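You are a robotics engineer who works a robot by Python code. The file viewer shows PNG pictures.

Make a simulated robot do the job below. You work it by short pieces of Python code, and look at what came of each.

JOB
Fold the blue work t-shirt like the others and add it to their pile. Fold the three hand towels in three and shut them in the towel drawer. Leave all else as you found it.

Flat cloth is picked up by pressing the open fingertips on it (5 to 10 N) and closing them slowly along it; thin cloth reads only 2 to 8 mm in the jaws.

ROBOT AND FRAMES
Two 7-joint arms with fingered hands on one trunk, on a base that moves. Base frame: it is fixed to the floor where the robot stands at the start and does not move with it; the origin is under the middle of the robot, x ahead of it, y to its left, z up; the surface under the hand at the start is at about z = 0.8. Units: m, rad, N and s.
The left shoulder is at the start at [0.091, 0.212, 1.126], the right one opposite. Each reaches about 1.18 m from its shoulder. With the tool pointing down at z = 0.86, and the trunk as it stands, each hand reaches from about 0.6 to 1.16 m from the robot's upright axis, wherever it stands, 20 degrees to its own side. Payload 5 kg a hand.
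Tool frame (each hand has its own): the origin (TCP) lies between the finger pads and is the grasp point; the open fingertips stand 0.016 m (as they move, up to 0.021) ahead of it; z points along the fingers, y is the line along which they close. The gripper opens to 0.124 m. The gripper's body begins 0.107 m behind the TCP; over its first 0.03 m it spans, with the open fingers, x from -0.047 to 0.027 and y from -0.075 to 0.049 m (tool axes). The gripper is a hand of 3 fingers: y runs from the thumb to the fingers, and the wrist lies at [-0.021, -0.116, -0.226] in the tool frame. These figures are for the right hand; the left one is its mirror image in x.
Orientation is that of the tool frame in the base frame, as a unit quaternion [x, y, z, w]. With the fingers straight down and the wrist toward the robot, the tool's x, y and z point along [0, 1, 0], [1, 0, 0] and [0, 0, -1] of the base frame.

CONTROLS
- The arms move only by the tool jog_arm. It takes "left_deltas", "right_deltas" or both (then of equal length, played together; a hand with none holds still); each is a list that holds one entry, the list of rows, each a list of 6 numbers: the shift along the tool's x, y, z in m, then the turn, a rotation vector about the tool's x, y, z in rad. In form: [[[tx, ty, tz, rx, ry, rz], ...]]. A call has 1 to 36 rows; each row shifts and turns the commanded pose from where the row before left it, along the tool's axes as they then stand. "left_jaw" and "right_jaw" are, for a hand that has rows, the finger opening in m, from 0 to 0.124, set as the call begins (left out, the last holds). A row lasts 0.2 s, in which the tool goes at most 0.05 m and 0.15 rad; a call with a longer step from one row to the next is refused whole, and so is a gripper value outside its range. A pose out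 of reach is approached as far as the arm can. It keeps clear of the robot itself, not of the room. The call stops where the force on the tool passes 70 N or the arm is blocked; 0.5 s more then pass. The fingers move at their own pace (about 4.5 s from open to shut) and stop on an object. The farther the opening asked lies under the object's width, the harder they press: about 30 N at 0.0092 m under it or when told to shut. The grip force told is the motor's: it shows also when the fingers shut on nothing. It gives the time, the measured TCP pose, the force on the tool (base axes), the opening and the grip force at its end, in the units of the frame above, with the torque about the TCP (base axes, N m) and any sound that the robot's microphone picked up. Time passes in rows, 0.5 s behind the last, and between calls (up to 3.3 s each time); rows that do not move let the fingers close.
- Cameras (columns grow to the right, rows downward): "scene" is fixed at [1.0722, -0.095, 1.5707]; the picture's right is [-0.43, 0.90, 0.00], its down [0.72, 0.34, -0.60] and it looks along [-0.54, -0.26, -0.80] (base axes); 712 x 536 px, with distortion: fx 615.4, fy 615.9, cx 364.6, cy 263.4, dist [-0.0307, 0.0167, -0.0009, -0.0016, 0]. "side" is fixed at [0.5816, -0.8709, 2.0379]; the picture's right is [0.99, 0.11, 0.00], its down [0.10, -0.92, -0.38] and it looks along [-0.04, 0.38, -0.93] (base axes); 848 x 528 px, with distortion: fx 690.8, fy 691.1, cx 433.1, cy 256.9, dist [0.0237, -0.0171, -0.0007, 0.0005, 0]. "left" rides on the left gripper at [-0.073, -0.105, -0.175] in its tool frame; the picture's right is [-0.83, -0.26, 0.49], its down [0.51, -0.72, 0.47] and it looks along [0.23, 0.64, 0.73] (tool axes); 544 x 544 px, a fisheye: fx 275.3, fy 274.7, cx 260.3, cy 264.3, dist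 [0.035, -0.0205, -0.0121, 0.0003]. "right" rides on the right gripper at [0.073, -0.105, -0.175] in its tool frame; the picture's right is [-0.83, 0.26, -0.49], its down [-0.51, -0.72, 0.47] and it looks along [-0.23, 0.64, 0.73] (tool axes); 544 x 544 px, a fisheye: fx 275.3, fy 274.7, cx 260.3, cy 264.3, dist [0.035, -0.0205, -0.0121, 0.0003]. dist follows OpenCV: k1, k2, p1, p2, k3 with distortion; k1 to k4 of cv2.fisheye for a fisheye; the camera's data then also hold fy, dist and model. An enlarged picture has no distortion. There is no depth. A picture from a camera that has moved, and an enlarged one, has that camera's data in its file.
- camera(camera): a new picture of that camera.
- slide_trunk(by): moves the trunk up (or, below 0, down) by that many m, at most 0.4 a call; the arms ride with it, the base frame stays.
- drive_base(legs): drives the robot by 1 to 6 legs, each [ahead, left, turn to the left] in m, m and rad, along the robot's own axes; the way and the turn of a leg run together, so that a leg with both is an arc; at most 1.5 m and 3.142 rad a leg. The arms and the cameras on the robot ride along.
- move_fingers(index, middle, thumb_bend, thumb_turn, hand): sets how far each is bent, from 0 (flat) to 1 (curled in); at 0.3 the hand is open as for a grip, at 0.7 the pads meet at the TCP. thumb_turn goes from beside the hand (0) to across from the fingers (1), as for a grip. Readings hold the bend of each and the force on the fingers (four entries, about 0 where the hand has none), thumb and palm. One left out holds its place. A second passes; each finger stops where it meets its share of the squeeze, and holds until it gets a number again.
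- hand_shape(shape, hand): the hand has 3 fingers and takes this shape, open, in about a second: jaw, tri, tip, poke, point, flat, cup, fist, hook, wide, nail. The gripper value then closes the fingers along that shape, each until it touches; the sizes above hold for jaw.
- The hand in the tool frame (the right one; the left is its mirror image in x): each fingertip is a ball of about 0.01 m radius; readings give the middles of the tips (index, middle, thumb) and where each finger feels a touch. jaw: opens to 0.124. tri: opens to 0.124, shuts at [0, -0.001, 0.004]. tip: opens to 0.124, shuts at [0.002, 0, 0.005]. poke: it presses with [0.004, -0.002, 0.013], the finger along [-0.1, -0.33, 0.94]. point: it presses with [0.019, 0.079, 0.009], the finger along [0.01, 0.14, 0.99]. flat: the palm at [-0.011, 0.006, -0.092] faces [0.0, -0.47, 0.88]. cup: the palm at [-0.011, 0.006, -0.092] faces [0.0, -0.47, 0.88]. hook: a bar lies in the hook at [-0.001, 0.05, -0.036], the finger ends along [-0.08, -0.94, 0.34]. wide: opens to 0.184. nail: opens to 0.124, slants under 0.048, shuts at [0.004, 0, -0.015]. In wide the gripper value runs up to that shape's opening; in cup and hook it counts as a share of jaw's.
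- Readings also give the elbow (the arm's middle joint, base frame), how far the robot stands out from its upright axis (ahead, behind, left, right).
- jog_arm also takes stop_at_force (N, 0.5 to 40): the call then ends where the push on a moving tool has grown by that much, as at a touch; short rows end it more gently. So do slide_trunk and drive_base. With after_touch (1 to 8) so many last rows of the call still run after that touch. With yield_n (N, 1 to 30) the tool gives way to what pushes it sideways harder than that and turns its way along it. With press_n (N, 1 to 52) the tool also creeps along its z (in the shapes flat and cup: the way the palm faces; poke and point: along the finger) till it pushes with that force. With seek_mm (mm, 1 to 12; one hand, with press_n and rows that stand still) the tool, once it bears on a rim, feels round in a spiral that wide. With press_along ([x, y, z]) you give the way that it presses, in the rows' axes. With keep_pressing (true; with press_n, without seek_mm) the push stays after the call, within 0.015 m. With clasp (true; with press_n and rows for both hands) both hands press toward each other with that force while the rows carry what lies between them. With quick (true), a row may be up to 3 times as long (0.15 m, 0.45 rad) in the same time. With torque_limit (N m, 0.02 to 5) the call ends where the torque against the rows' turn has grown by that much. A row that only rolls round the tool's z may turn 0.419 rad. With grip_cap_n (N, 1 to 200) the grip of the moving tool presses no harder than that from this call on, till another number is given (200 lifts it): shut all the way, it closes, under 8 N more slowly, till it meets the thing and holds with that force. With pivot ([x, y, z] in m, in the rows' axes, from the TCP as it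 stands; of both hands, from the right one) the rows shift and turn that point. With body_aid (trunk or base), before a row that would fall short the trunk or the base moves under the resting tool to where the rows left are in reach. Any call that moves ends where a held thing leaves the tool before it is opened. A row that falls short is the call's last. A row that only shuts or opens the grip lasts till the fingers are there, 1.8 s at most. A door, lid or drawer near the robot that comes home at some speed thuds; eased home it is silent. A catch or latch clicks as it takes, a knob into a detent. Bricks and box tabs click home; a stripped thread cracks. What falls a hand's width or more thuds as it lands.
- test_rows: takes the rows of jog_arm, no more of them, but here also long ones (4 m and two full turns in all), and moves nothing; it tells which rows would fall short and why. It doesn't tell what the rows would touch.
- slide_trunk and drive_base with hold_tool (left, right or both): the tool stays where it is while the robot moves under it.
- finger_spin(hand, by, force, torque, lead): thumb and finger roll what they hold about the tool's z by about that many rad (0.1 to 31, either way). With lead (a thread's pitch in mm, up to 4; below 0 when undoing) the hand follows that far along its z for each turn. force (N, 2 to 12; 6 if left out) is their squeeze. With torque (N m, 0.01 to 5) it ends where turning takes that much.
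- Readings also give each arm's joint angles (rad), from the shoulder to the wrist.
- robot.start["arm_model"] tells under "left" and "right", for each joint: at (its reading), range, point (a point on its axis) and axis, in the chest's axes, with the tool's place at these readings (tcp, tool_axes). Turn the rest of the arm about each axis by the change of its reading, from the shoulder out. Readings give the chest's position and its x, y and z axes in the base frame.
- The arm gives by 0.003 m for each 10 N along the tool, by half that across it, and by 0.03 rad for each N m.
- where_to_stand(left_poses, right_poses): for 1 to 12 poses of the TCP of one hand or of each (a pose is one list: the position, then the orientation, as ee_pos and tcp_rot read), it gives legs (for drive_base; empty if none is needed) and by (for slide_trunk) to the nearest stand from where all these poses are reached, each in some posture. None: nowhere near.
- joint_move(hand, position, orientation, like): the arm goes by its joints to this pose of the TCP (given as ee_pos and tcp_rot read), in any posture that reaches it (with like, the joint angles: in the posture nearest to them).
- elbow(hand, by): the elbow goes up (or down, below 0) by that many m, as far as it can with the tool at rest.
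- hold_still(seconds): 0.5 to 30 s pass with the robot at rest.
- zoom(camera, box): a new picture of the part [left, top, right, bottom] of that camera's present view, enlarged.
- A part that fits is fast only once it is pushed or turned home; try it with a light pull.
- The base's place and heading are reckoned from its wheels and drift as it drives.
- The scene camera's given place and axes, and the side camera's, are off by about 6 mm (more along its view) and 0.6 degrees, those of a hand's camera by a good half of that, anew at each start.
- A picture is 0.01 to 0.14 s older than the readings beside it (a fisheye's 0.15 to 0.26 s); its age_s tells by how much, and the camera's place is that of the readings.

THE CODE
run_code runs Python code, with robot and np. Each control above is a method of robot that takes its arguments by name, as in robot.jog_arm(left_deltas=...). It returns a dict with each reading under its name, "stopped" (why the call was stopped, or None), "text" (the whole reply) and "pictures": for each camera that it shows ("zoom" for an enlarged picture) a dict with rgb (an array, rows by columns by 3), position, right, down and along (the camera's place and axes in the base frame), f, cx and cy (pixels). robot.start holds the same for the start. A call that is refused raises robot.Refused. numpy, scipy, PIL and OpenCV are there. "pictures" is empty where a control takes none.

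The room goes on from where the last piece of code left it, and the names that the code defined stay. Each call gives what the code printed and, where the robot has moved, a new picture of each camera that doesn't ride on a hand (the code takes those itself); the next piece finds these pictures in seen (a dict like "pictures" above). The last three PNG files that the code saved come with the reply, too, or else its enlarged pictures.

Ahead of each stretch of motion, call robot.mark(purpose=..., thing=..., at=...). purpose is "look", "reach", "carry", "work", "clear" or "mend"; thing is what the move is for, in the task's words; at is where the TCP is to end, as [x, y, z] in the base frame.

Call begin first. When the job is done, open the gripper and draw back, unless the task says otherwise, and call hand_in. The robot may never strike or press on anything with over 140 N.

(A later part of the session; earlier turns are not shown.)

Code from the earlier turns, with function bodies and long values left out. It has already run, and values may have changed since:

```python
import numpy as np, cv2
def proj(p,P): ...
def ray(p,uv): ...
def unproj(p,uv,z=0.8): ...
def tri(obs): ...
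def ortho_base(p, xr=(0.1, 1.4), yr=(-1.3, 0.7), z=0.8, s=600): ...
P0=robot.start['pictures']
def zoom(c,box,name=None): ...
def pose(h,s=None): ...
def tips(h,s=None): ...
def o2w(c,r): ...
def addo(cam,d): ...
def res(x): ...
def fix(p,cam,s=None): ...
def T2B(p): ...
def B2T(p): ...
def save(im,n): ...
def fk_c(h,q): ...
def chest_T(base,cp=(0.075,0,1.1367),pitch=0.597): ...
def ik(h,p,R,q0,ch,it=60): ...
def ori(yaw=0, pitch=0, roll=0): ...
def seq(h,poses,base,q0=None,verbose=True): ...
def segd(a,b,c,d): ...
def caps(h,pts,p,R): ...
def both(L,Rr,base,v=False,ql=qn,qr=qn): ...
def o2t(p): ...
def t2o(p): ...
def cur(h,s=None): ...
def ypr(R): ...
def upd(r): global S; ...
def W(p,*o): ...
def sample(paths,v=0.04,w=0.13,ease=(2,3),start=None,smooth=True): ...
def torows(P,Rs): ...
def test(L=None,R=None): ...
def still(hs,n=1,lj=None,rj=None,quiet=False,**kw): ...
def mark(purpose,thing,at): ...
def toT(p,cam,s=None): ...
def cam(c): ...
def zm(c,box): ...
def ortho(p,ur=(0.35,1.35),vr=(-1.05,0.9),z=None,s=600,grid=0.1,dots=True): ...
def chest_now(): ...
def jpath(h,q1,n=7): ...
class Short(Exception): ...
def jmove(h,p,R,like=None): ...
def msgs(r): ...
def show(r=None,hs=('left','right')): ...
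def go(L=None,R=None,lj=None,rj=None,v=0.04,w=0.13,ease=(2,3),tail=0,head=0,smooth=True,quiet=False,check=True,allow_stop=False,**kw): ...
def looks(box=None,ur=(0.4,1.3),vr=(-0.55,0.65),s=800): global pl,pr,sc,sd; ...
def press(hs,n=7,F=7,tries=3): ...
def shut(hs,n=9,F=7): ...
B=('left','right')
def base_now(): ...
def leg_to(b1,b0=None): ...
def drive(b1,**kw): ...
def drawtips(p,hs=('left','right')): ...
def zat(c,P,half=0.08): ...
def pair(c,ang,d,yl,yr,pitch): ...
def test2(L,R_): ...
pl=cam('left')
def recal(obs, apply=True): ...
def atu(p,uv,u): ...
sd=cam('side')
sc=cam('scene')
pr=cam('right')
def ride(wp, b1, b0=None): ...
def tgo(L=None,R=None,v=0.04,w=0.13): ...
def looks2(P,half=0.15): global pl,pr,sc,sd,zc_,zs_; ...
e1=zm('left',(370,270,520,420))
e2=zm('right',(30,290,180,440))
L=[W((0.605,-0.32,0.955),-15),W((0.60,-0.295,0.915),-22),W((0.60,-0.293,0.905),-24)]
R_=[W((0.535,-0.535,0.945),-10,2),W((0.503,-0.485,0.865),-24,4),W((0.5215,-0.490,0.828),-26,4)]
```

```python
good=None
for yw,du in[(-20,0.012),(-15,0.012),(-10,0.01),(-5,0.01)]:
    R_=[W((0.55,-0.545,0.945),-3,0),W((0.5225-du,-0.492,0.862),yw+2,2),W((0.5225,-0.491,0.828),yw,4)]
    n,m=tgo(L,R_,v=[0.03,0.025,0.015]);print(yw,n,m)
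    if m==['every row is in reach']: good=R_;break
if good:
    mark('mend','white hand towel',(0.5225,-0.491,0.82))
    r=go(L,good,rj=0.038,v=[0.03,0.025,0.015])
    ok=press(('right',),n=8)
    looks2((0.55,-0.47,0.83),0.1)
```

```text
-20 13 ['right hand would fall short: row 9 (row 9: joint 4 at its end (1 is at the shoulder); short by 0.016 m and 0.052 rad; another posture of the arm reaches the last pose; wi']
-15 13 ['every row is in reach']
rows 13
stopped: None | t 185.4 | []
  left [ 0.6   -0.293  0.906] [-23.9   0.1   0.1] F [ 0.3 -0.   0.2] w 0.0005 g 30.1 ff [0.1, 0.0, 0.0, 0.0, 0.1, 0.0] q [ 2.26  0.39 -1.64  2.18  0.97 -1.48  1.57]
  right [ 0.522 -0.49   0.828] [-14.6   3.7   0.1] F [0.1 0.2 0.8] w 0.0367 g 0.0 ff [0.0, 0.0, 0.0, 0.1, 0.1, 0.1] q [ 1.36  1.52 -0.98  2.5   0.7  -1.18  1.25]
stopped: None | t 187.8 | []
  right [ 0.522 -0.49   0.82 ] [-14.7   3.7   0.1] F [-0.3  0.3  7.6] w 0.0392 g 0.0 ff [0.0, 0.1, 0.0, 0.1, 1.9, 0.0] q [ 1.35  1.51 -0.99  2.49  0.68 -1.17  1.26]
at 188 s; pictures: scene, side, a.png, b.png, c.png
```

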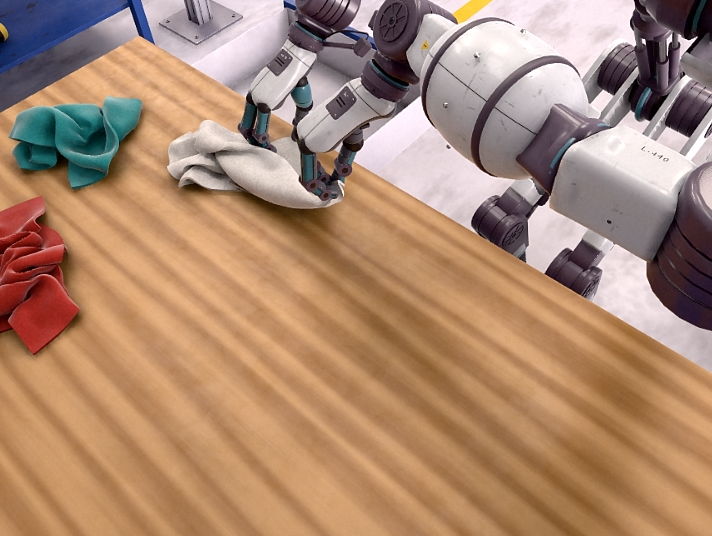

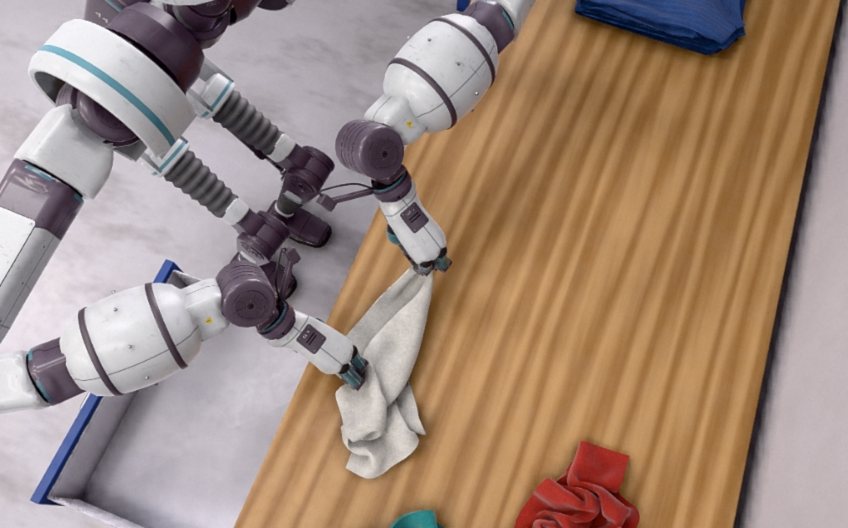

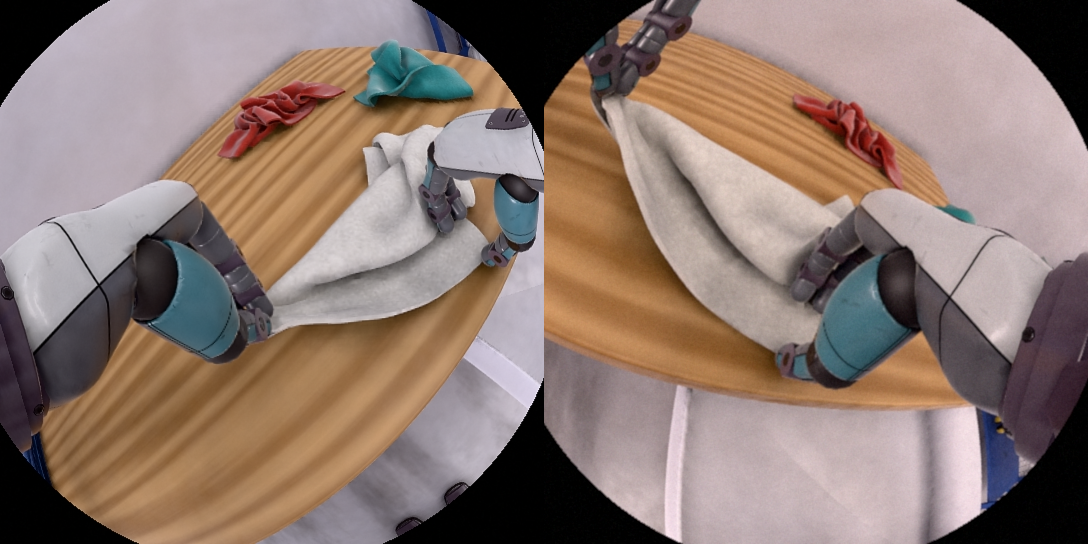

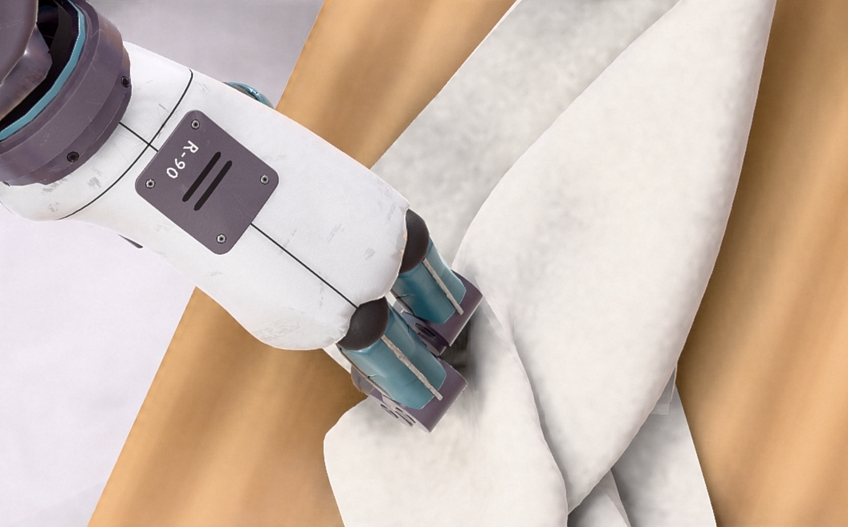

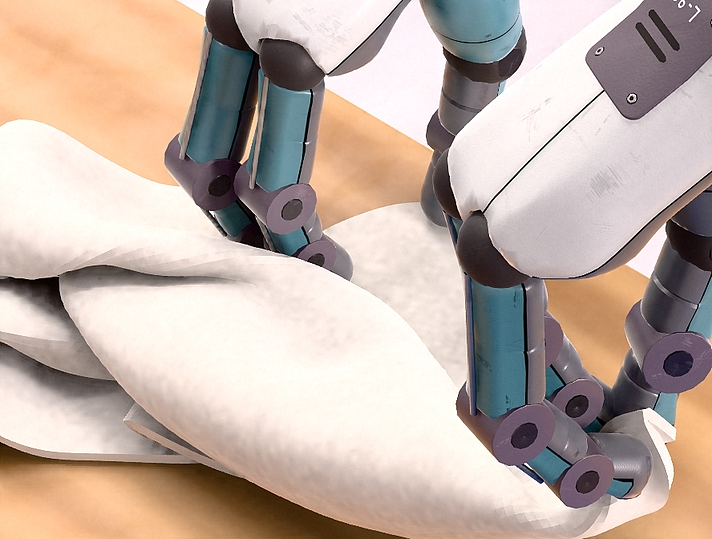

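```python
mark('mend','white hand towel',(0.5225,-0.491,0.82))
shut(('right',),n=9)
save(np.hstack([zm('right',(200,230,350,380))['rgb'],zm('left',(400,160,544,304))['rgb']]),'d.png')
mark('carry','white hand towel',(0.66,-0.40,1.0))
r=go([W((0.61,-0.28,0.93),-18),W((0.665,-0.19,1.01),-5)],[W((0.545,-0.492,0.875),-10,2),W((0.655,-0.42,1.01),0)],v=0.025,ease=(3,2))
looks2((0.63,-0.35,0.92),0.18)
```

```text
stopped: None | t 191.8 | []
  right [ 0.522 -0.49   0.82 ] [-14.6   3.7   0.1] F [-0.7  1.8  5.6] w 0.0 g 29.8 ff [0.0, 0.1, 0.0, 0.1, 0.0, 0.1] q [ 1.35  1.51 -0.99  2.49  0.68 -1.17  1.26]
rows 13
stopped: None | t 194.8 | []
  left [ 0.666 -0.191  1.01 ] [-5.5 -0.1 -0.1] F [ 0.2 -0.1 -0.2] w 0.0003 g 30.3 ff [0.0, 0.0, 0.0, 0.0, 0.1, 0.0] q [ 2.39  0.57 -1.53  2.16  1.17 -1.64  1.62]
  right [ 0.655 -0.42   1.008] [-0.4 -0.  -0.4] F [0.1 0.5 0.2] w 0.0 g 30.2 ff [0.1, 0.0, 0.1, 0.0, 0.1, 0.0] q [ 1.78  1.06 -0.83  2.19  1.14 -1.58  0.81]
at 196 s; pictures: scene, side, a.png, b.png, c.png
```

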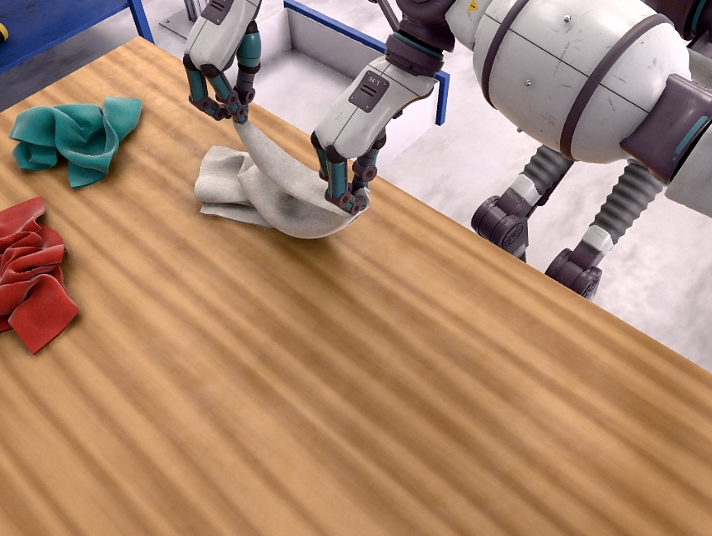

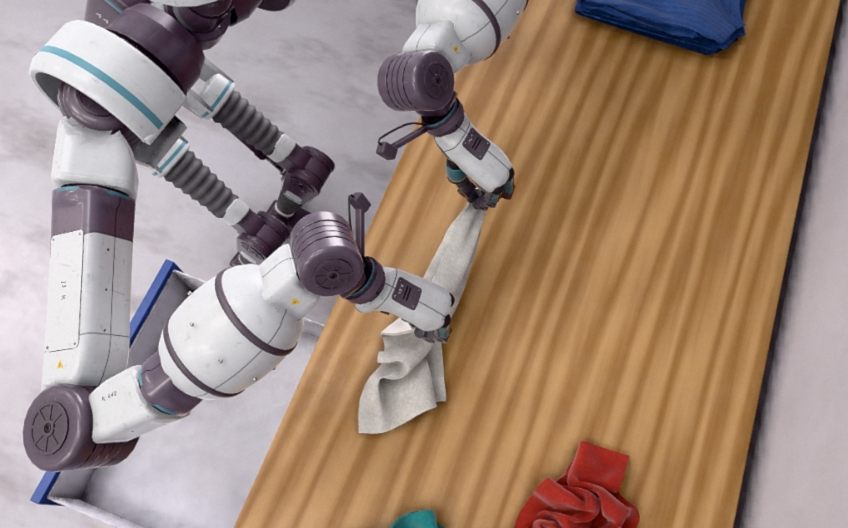

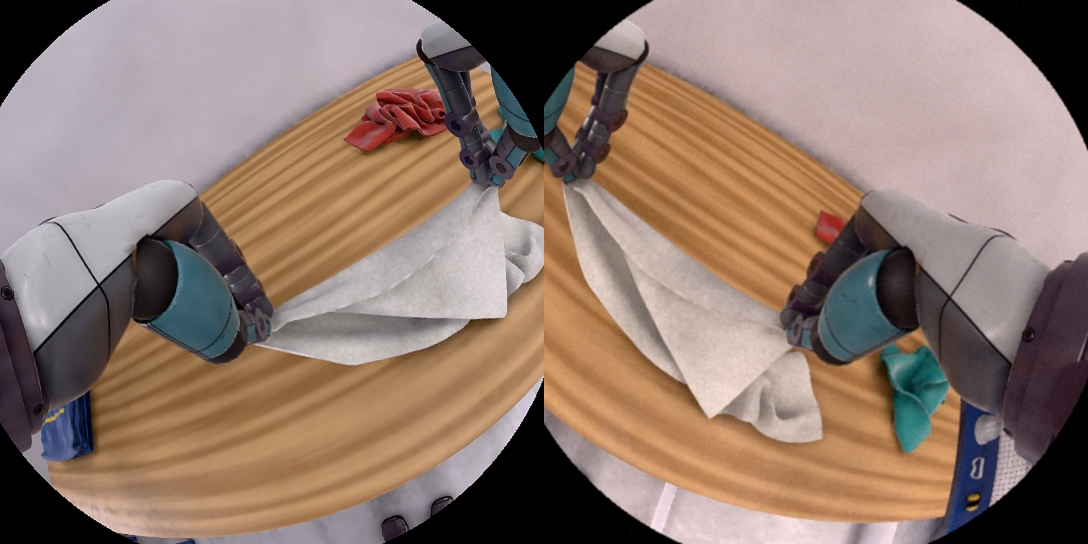

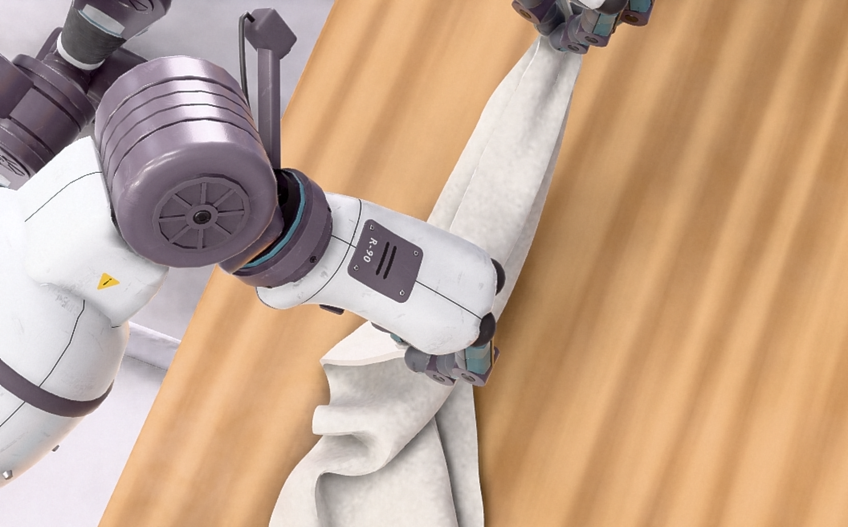

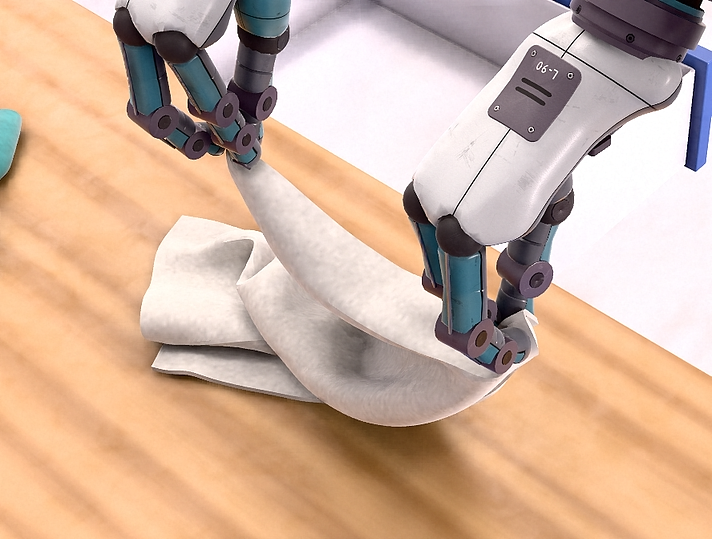

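View /workdir/runs/start0/d.png

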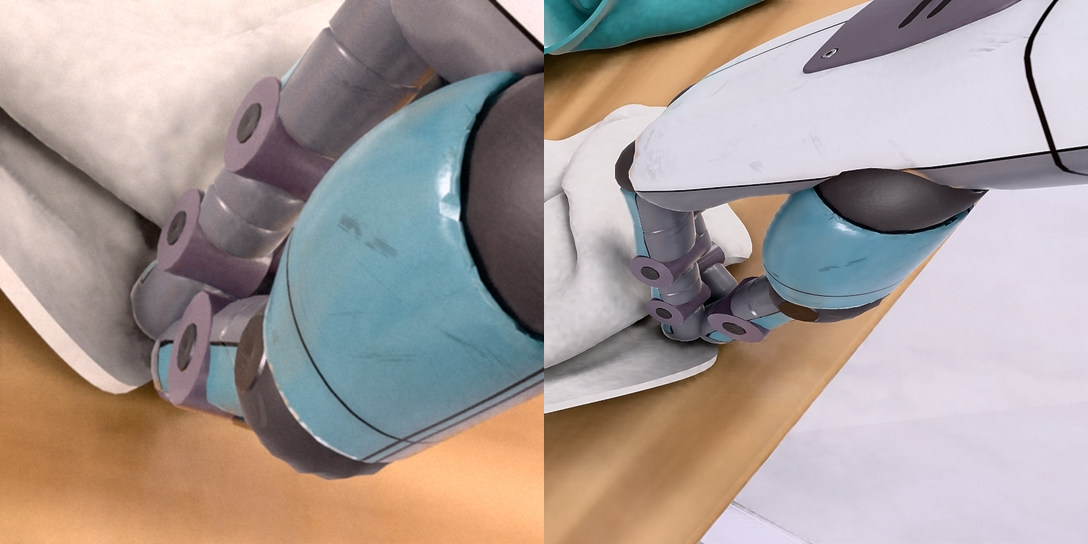

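```python
e1=zm('left',(230,140,544,420));e2=zm('right',(0,150,310,460));save(e1['rgb'],'a.png');save(e2['rgb'],'b.png')
print('corner',tri([(pl,(506,317)),(pr,(710-544,417))]))
save(np.hstack([zat('scene',cur('right')[0],0.05)['rgb'],zat('scene',cur('left')[0],0.05)['rgb']]),'c.png')
```

```text
corner (array([ 0.573 , -0.4175,  0.8187]), [0.002676157177530973, 0.002676157177530972])
at 196 s; pictures: a.png, b.png, c.png
```

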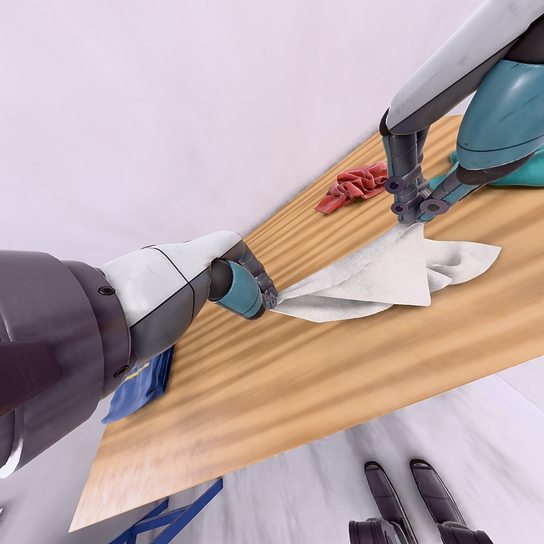

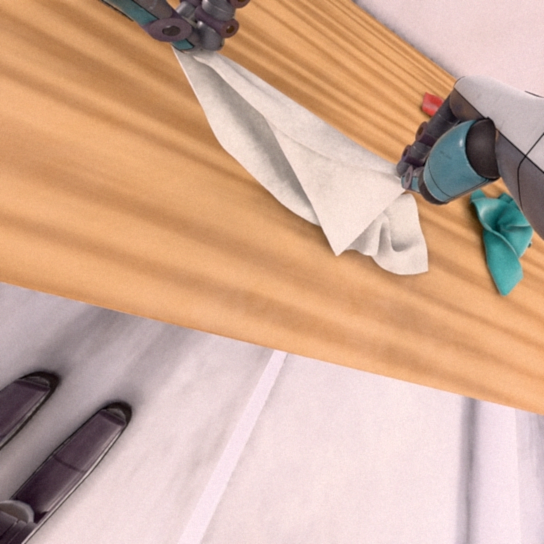

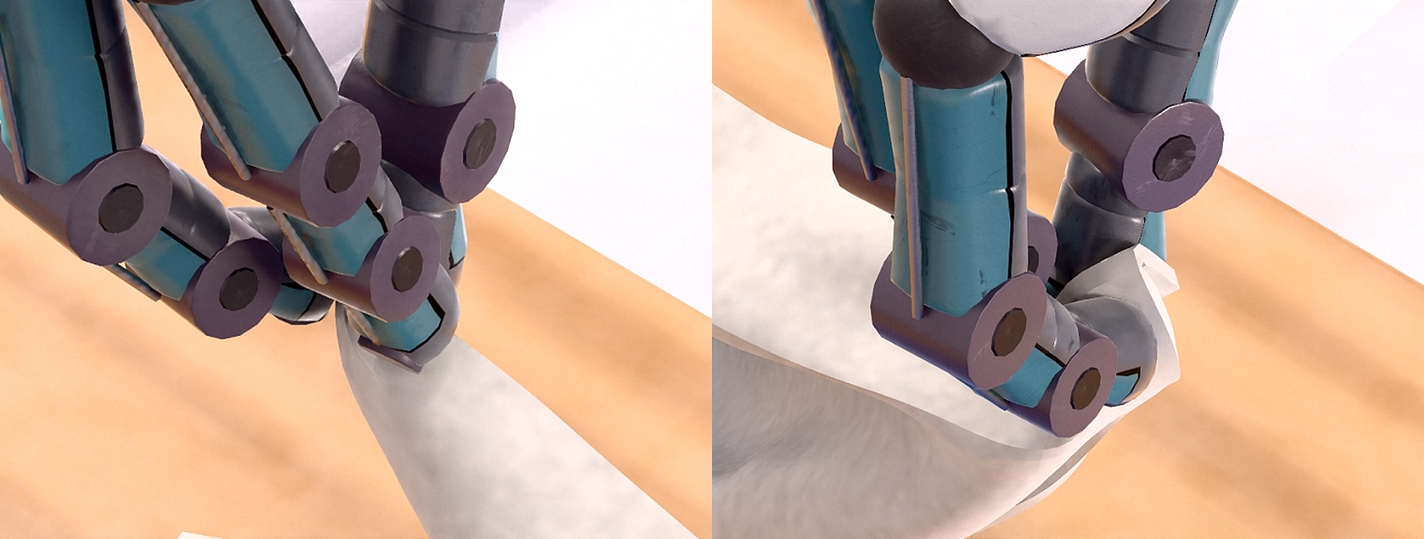

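```python
mark('carry','white hand towel',(1.06,0.025,1.33))
ks=[(0.72,-0.26,1.15,0.24,8),(0.86,-0.17,1.30,0.248,20),(1.06,-0.10,1.335,0.25,32)]
L=[W((u,v+d/2,z),0,p) for u,v,z,d,p in ks];R_=[W((u,v-d/2,z),0,p) for u,v,z,d,p in ks]
r=go(L,R_,v=0.028,ease=(2,4))
looks2((1.05,-0.1,1.05),0.3)
```

```text
rows 25
stopped: None | t 201.0 | []
  left [1.06  0.026 1.336] [ 0.2 31.9  0.2] F [ 0.5 -2.9  0.4] w 0.0 g 30.1 ff [0.1, 0.0, 0.0, 0.0, 0.0, 0.0] q [ 2.56  0.67 -1.45  1.31  0.9  -1.16  0.87]
  right [ 1.058 -0.225  1.338] [ 0.3 32.   0.4] F [-0.1  2.8  0. ] w 0.0 g 29.7 ff [0.0, 0.1, 0.0, 0.0, 0.0, 0.0] q [ 2.32  0.22 -0.96  1.07  0.7  -1.18  0.57]
Traceback (most recent call last):
  File "code59", line 6, in <module>
    looks2((1.05,-0.1,1.05),0.3)
    ~~~~~~^^^^^^^^^^^^^^^^^^^^^^
  File "code51", line 10, in looks2
    save(np.hstack([pl['rgb'],pr['rgb']]),'a.png');zs_=zat('side',P,half);zc_=zat('scene',P,half);save(zs_['rgb'],'b.png');save(zc_['rgb'],'c.png')
                                                                              ~~~^^^^^^^^^^^^^^^^
  File "code24", line 22, in zat
    return zm(c,(x0,y0,x0+2*rx,y0+2*r))
  File "code10", line 72, in zm
    def zm(c,box): return toT(robot.zoom(camera=c,box=[int(x) for x in box])['pictures']['zoom'],c)
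                              ~~~~~~~~~~^^^^^^^^^^^^^^^^^^^^^^^^^^^^^^^^^^^^
Refused: -127 is not a number from 0 to 712
at 203 s; pictures: scene, side, a.png
```

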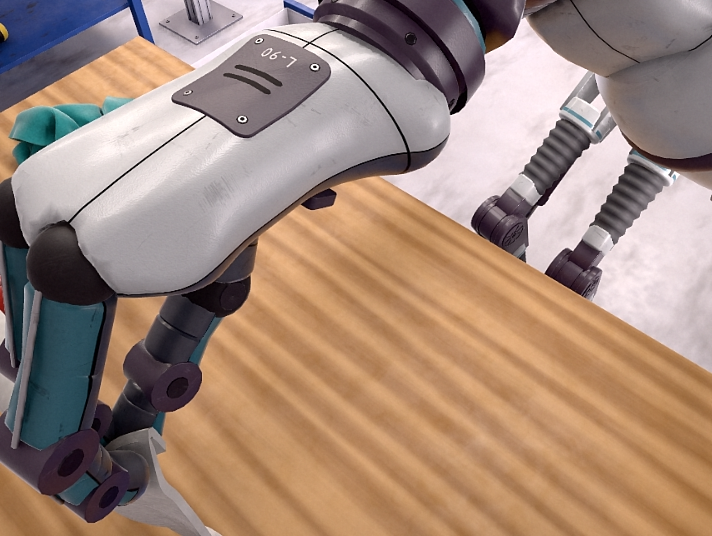

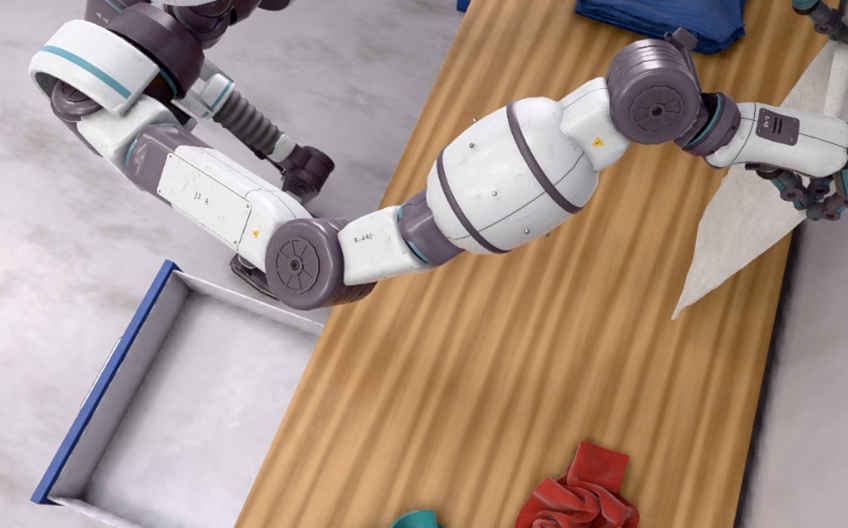

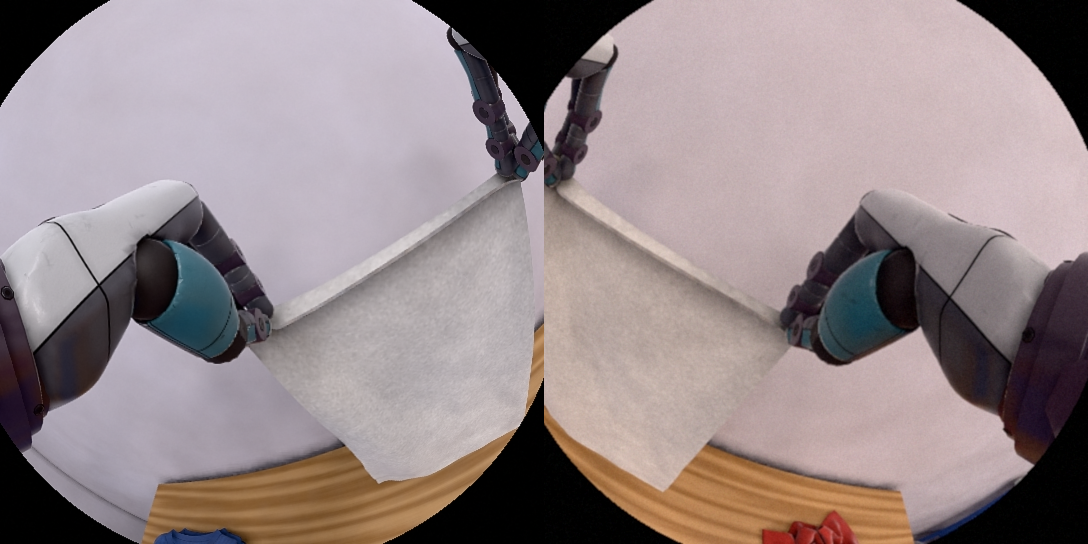

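```python
def zat(c,P,half=0.08):
    p=toT(P0[c],c) if c in('side','scene') else cam(c);uv=proj(p,np.array(P,float));H,Wd=p['rgb'].shape[:2]
    r=min(half*p['f']/np.linalg.norm(np.array(P)-p['position']),H/2-1);rx=r*Wd/H
    x0=np.clip(uv[0]-rx,0,Wd-2*rx);y0=np.clip(uv[1]-r,0,H-2*r)
    return zm(c,(x0,y0,x0+2*rx,y0+2*r))
print('R',tri([(sd,(673,319)),(pr,(665-544,491)),(pl,(526,425))]))
d=ray(pl,(380,482))[0];print('L at u',[pl['position']+d*(u-pl['position'][0])/d[0] for u in(1.05,1.06,1.07)])
print(unproj(pl,[(380,482)],0.85))
```

```text
R (array([ 1.0417, -0.2276,  0.8855]), [0.005416733357260301, 0.010187318655042283, 0.015378857324480742])
L at u [array([1.05  , 0.0435, 0.9784]), array([1.06  , 0.0489, 0.9517]), array([1.07  , 0.0543, 0.9249])]
[[1.098  0.0695 0.85  ]]
at 203 s; pictures: none, as the robot has not moved
```

```python
e0=zm('side',(620,220,800,340));e1=zm('left',(320,400,440,520));e2=zm('right',(60,420,180,540));e3=zm('left',(450,350,544,444))
save(e0['rgb'],'a.png');save(np.hstack([e1['rgb'],e2['rgb'],e3['rgb']]),'b.png')
```

```text
at 203 s; pictures: a.png, b.png
```

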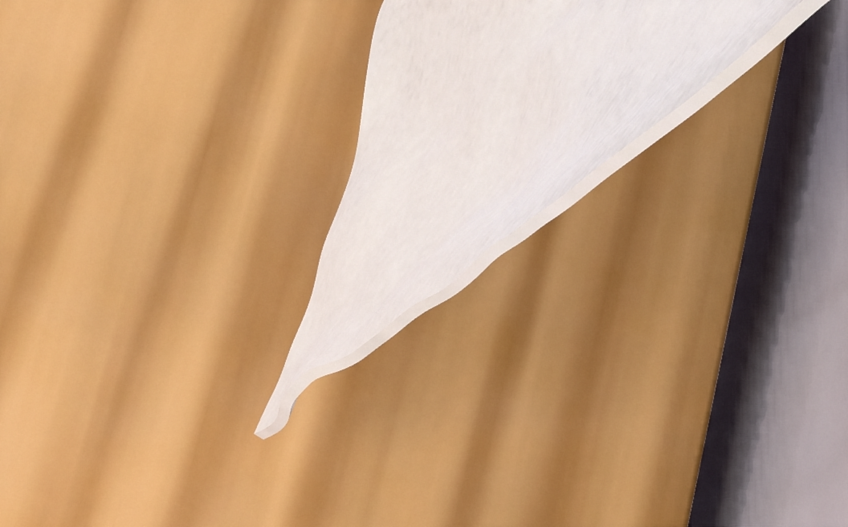

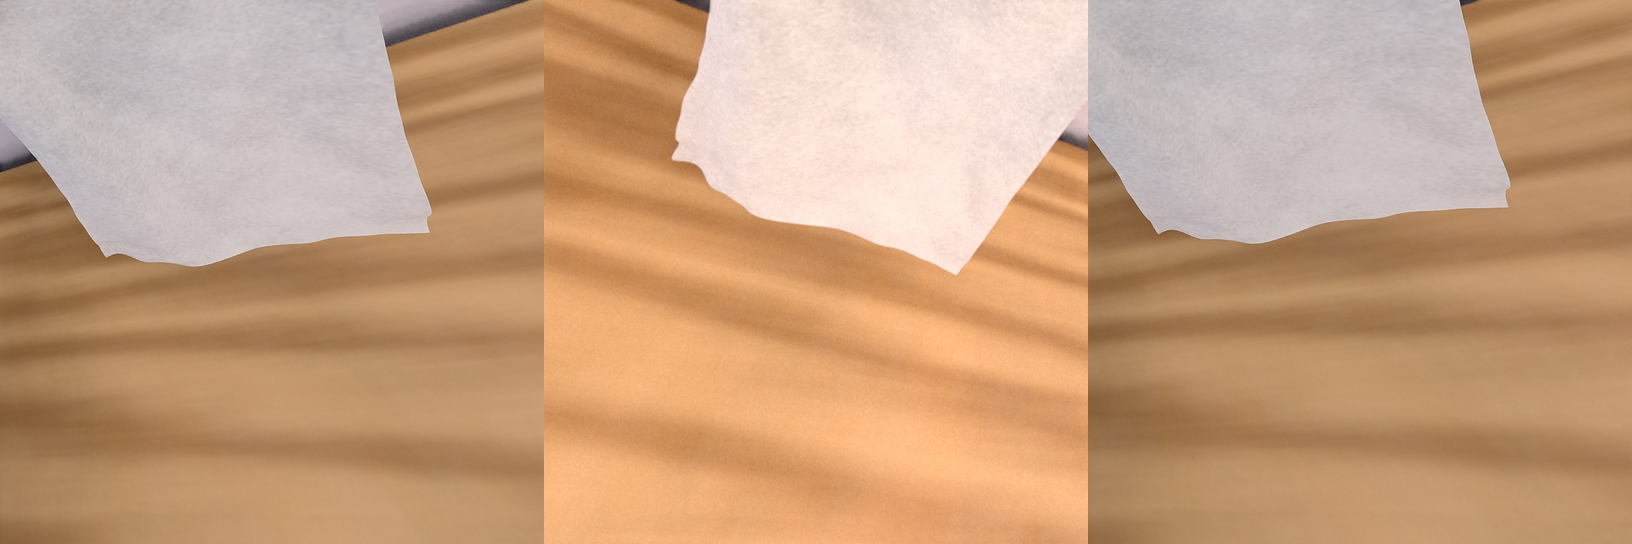

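```python
print('R',tri([(e0,(257,434)),(e1,(429,233)),(e2,(957-544,274))]));print('L',tri([(e1,(106,257)),(e2,(672-544,159))]))
```

```text
R (array([ 1.0484, -0.2244,  0.8744]), [0.0011888581879879953, 0.0012911160941217025, 0.0023786903843432622])
L (array([1.0729, 0.0627, 0.8943]), [0.0018671158761780265, 0.001867115876177574])
at 203 s; pictures: none, as the robot has not moved
```

```python
mark('work','white hand towel',(0.62,0.025,0.89))
ks=[(1.058,1.29,31,0.012,0),(1.028,1.243,28,0.012,0),(0.95,1.172,24,0.012,0.002),(0.78,1.022,14,0.01,0.005),(0.655,0.925,5,0.008,0.008),(0.618,0.896,0,0.006,0.009)]
d=0.246
L=[W((u+du/2,-0.10+d/2,z-dz/2),0,p) for u,z,p,dz,du in ks];R_=[W((u-du/2,-0.10-d/2,z+dz/2),0,p) for u,z,p,dz,du in ks]
r=go(L,R_,v=0.027,ease=(2,3))
def looks3(ur=(0.5,1.15),vr=(-0.35,0.15),z=0.807,s=900,cs=('side','scene','left','right')):
    global pl,pr,sd,sc
    pl=cam('left');pr=cam('right');sd=cam('side');sc=cam('scene');D=dict(side=sd,scene=sc,left=pl,right=pr)
    save(np.hstack([pl['rgb'],pr['rgb']]),'a.png');save(np.hstack([ortho(D[c],ur,vr,z=z,s=s,grid=0.05) for c in cs]),'b.png')
looks3()
```

```text
rows 27
stopped: None | t 208.7 | []
  left [0.624 0.022 0.891] [-0.   0.3  0. ] F [ 0.5 -0.5  0. ] w 0.0 g 29.7 ff [0.0, 0.1, 0.1, 0.0, 0.1, 0.0] q [ 2.2   1.09 -1.63  2.5   0.91 -1.54  1.58]
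  right [ 0.615 -0.222  0.897] [-0.3  0.3 -0.2] F [0.3 0.6 0.3] w 0.0 g 29.9 ff [0.0, 0.1, 0.1, 0.1, 0.0, 0.1] q [ 1.71  0.73 -1.07  2.37  0.8  -1.76  1.2 ]
at 209 s; pictures: scene, side, a.png, b.png
```

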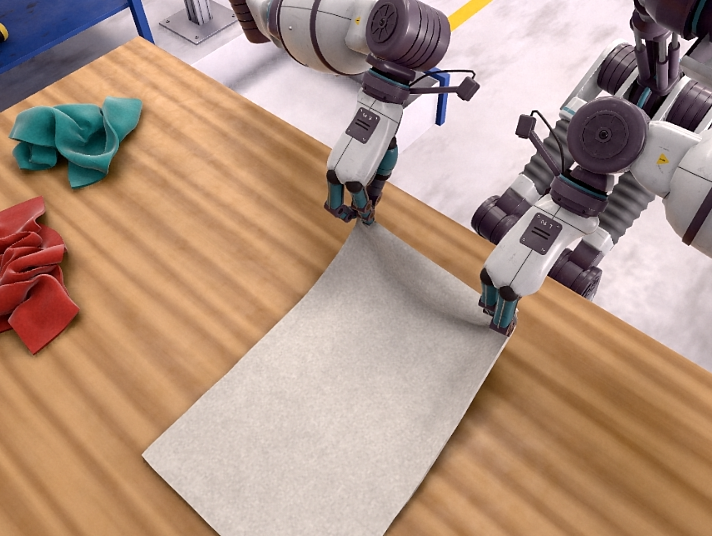

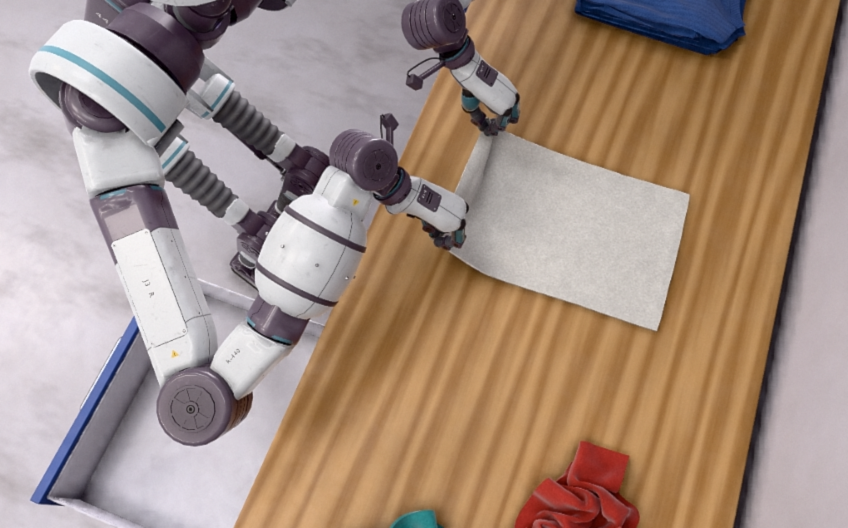

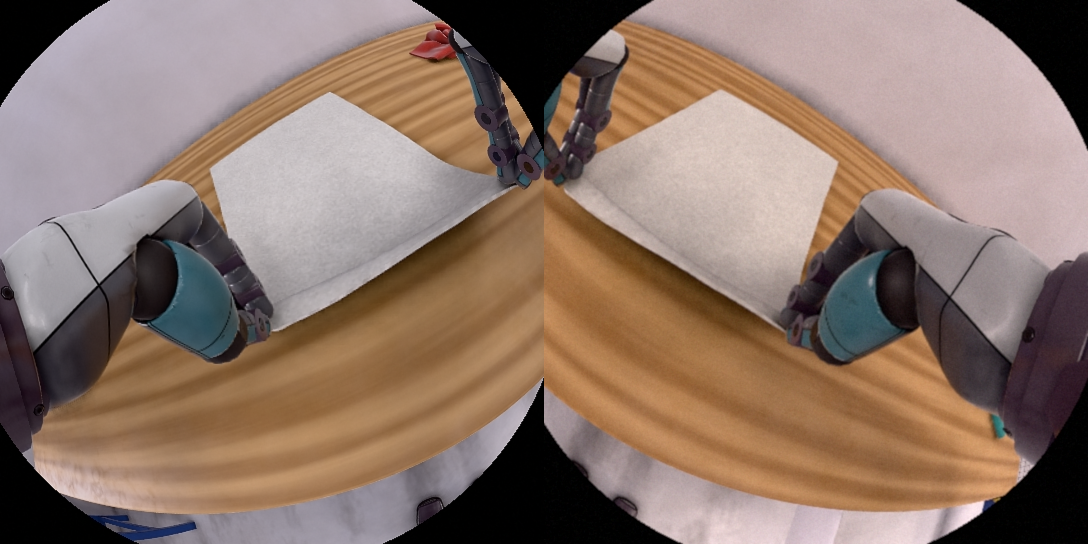

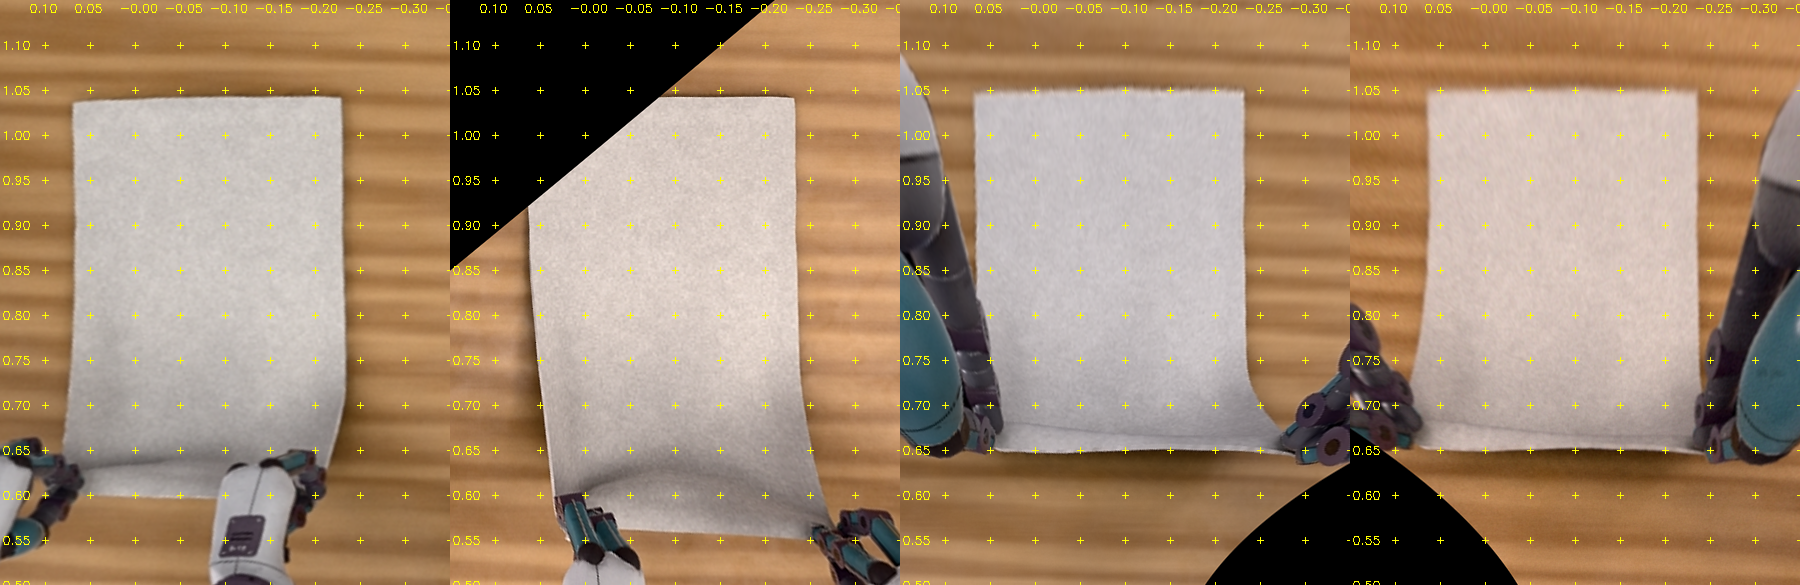

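```python
mark('work','white hand towel',(0.828,0.024,0.833))
L=[W((0.665,0.023,0.905),0,-2),W((0.728,0.023,0.912),0,-7),W((0.792,0.023,0.878),0,-14),W((0.828,0.024,0.834),0,-20)]
R_=[W((0.66,-0.222,0.915),0,-2),W((0.73,-0.222,0.925),0,-7),W((0.802,-0.222,0.885),0,-14),W((0.842,-0.221,0.834),0,-20)]
r=go(L,R_,v=0.022,ease=(2,3))
def release(hs,back,up=0.004,j=0.04):
    # open while the hand drifts so that the trailing tips stay put
    P={h:cur(h) for h in hs};a={h:[W(P[h][0]+np.array(back)+[0,0,up],P[h][1])] for h in hs}
    return go(a.get('left'),a.get('right'),lj=j,rj=j,v=np.linalg.norm(np.array(back)+[0,0,up])/5.5,ease=(0,0),head=1,quiet=True)
save(zat('scene',(0.8,-0.1,0.82),0.15)['rgb'],'c.png')
mark('clear','white hand towel',(0.93,0.03,0.93))
release(B,(0.017,0,0),0.006)
pL,RL=cur('left');pR,RR=cur('right')
r=go([W(pL+[0.012,0,0.035],0,-14),W((0.93,0.035,0.925),0,-3)],[W(pR+[0.012,0,0.035],0,-14),W((0.93,-0.205,0.925),0,-3)],v=0.03)
looks3()
```

```text
rows 15
stopped: None | t 212.5 | []
  left [0.828 0.024 0.834] [ -0.3 -20.2  -0.6] F [ 0.9 -0.6  1.3] w 0.0 g 30.0 ff [0.0, 0.0, 0.1, 0.1, 0.0, 0.1] q [ 2.15  0.87 -1.63  1.74  1.3  -1.35  1.06]
  right [ 0.842 -0.222  0.833] [  0.1 -20.    0. ] F [0.1 1.4 0.4] w 0.0 g 29.9 ff [0.1, 0.0, 0.0, 0.0, 0.1, 0.0] q [ 1.81  0.42 -1.11  1.49  1.   -1.62  0.76]
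rows 7
stopped: None | t 217.0 | []
  left [0.93  0.035 0.926] [ 0.  -3.   0.2] F [0.2 0.3 0.1] w 0.0397 g 0.0 ff [0.0, 0.0, 0.1, 0.1, 0.0, 0.0] q [ 2.23  0.85 -1.6   1.65  1.11 -1.26  1.04]
  right [ 0.93  -0.205  0.925] [-0.2 -2.9 -0. ] F [0.1 0.5 0.3] w 0.0375 g 0.0 ff [0.1, 0.0, 0.0, 0.1, 0.0, 0.0] q [ 1.92  0.36 -1.11  1.43  0.85 -1.46  0.76]
at 217 s; pictures: scene, side, c.png, a.png, b.png
```

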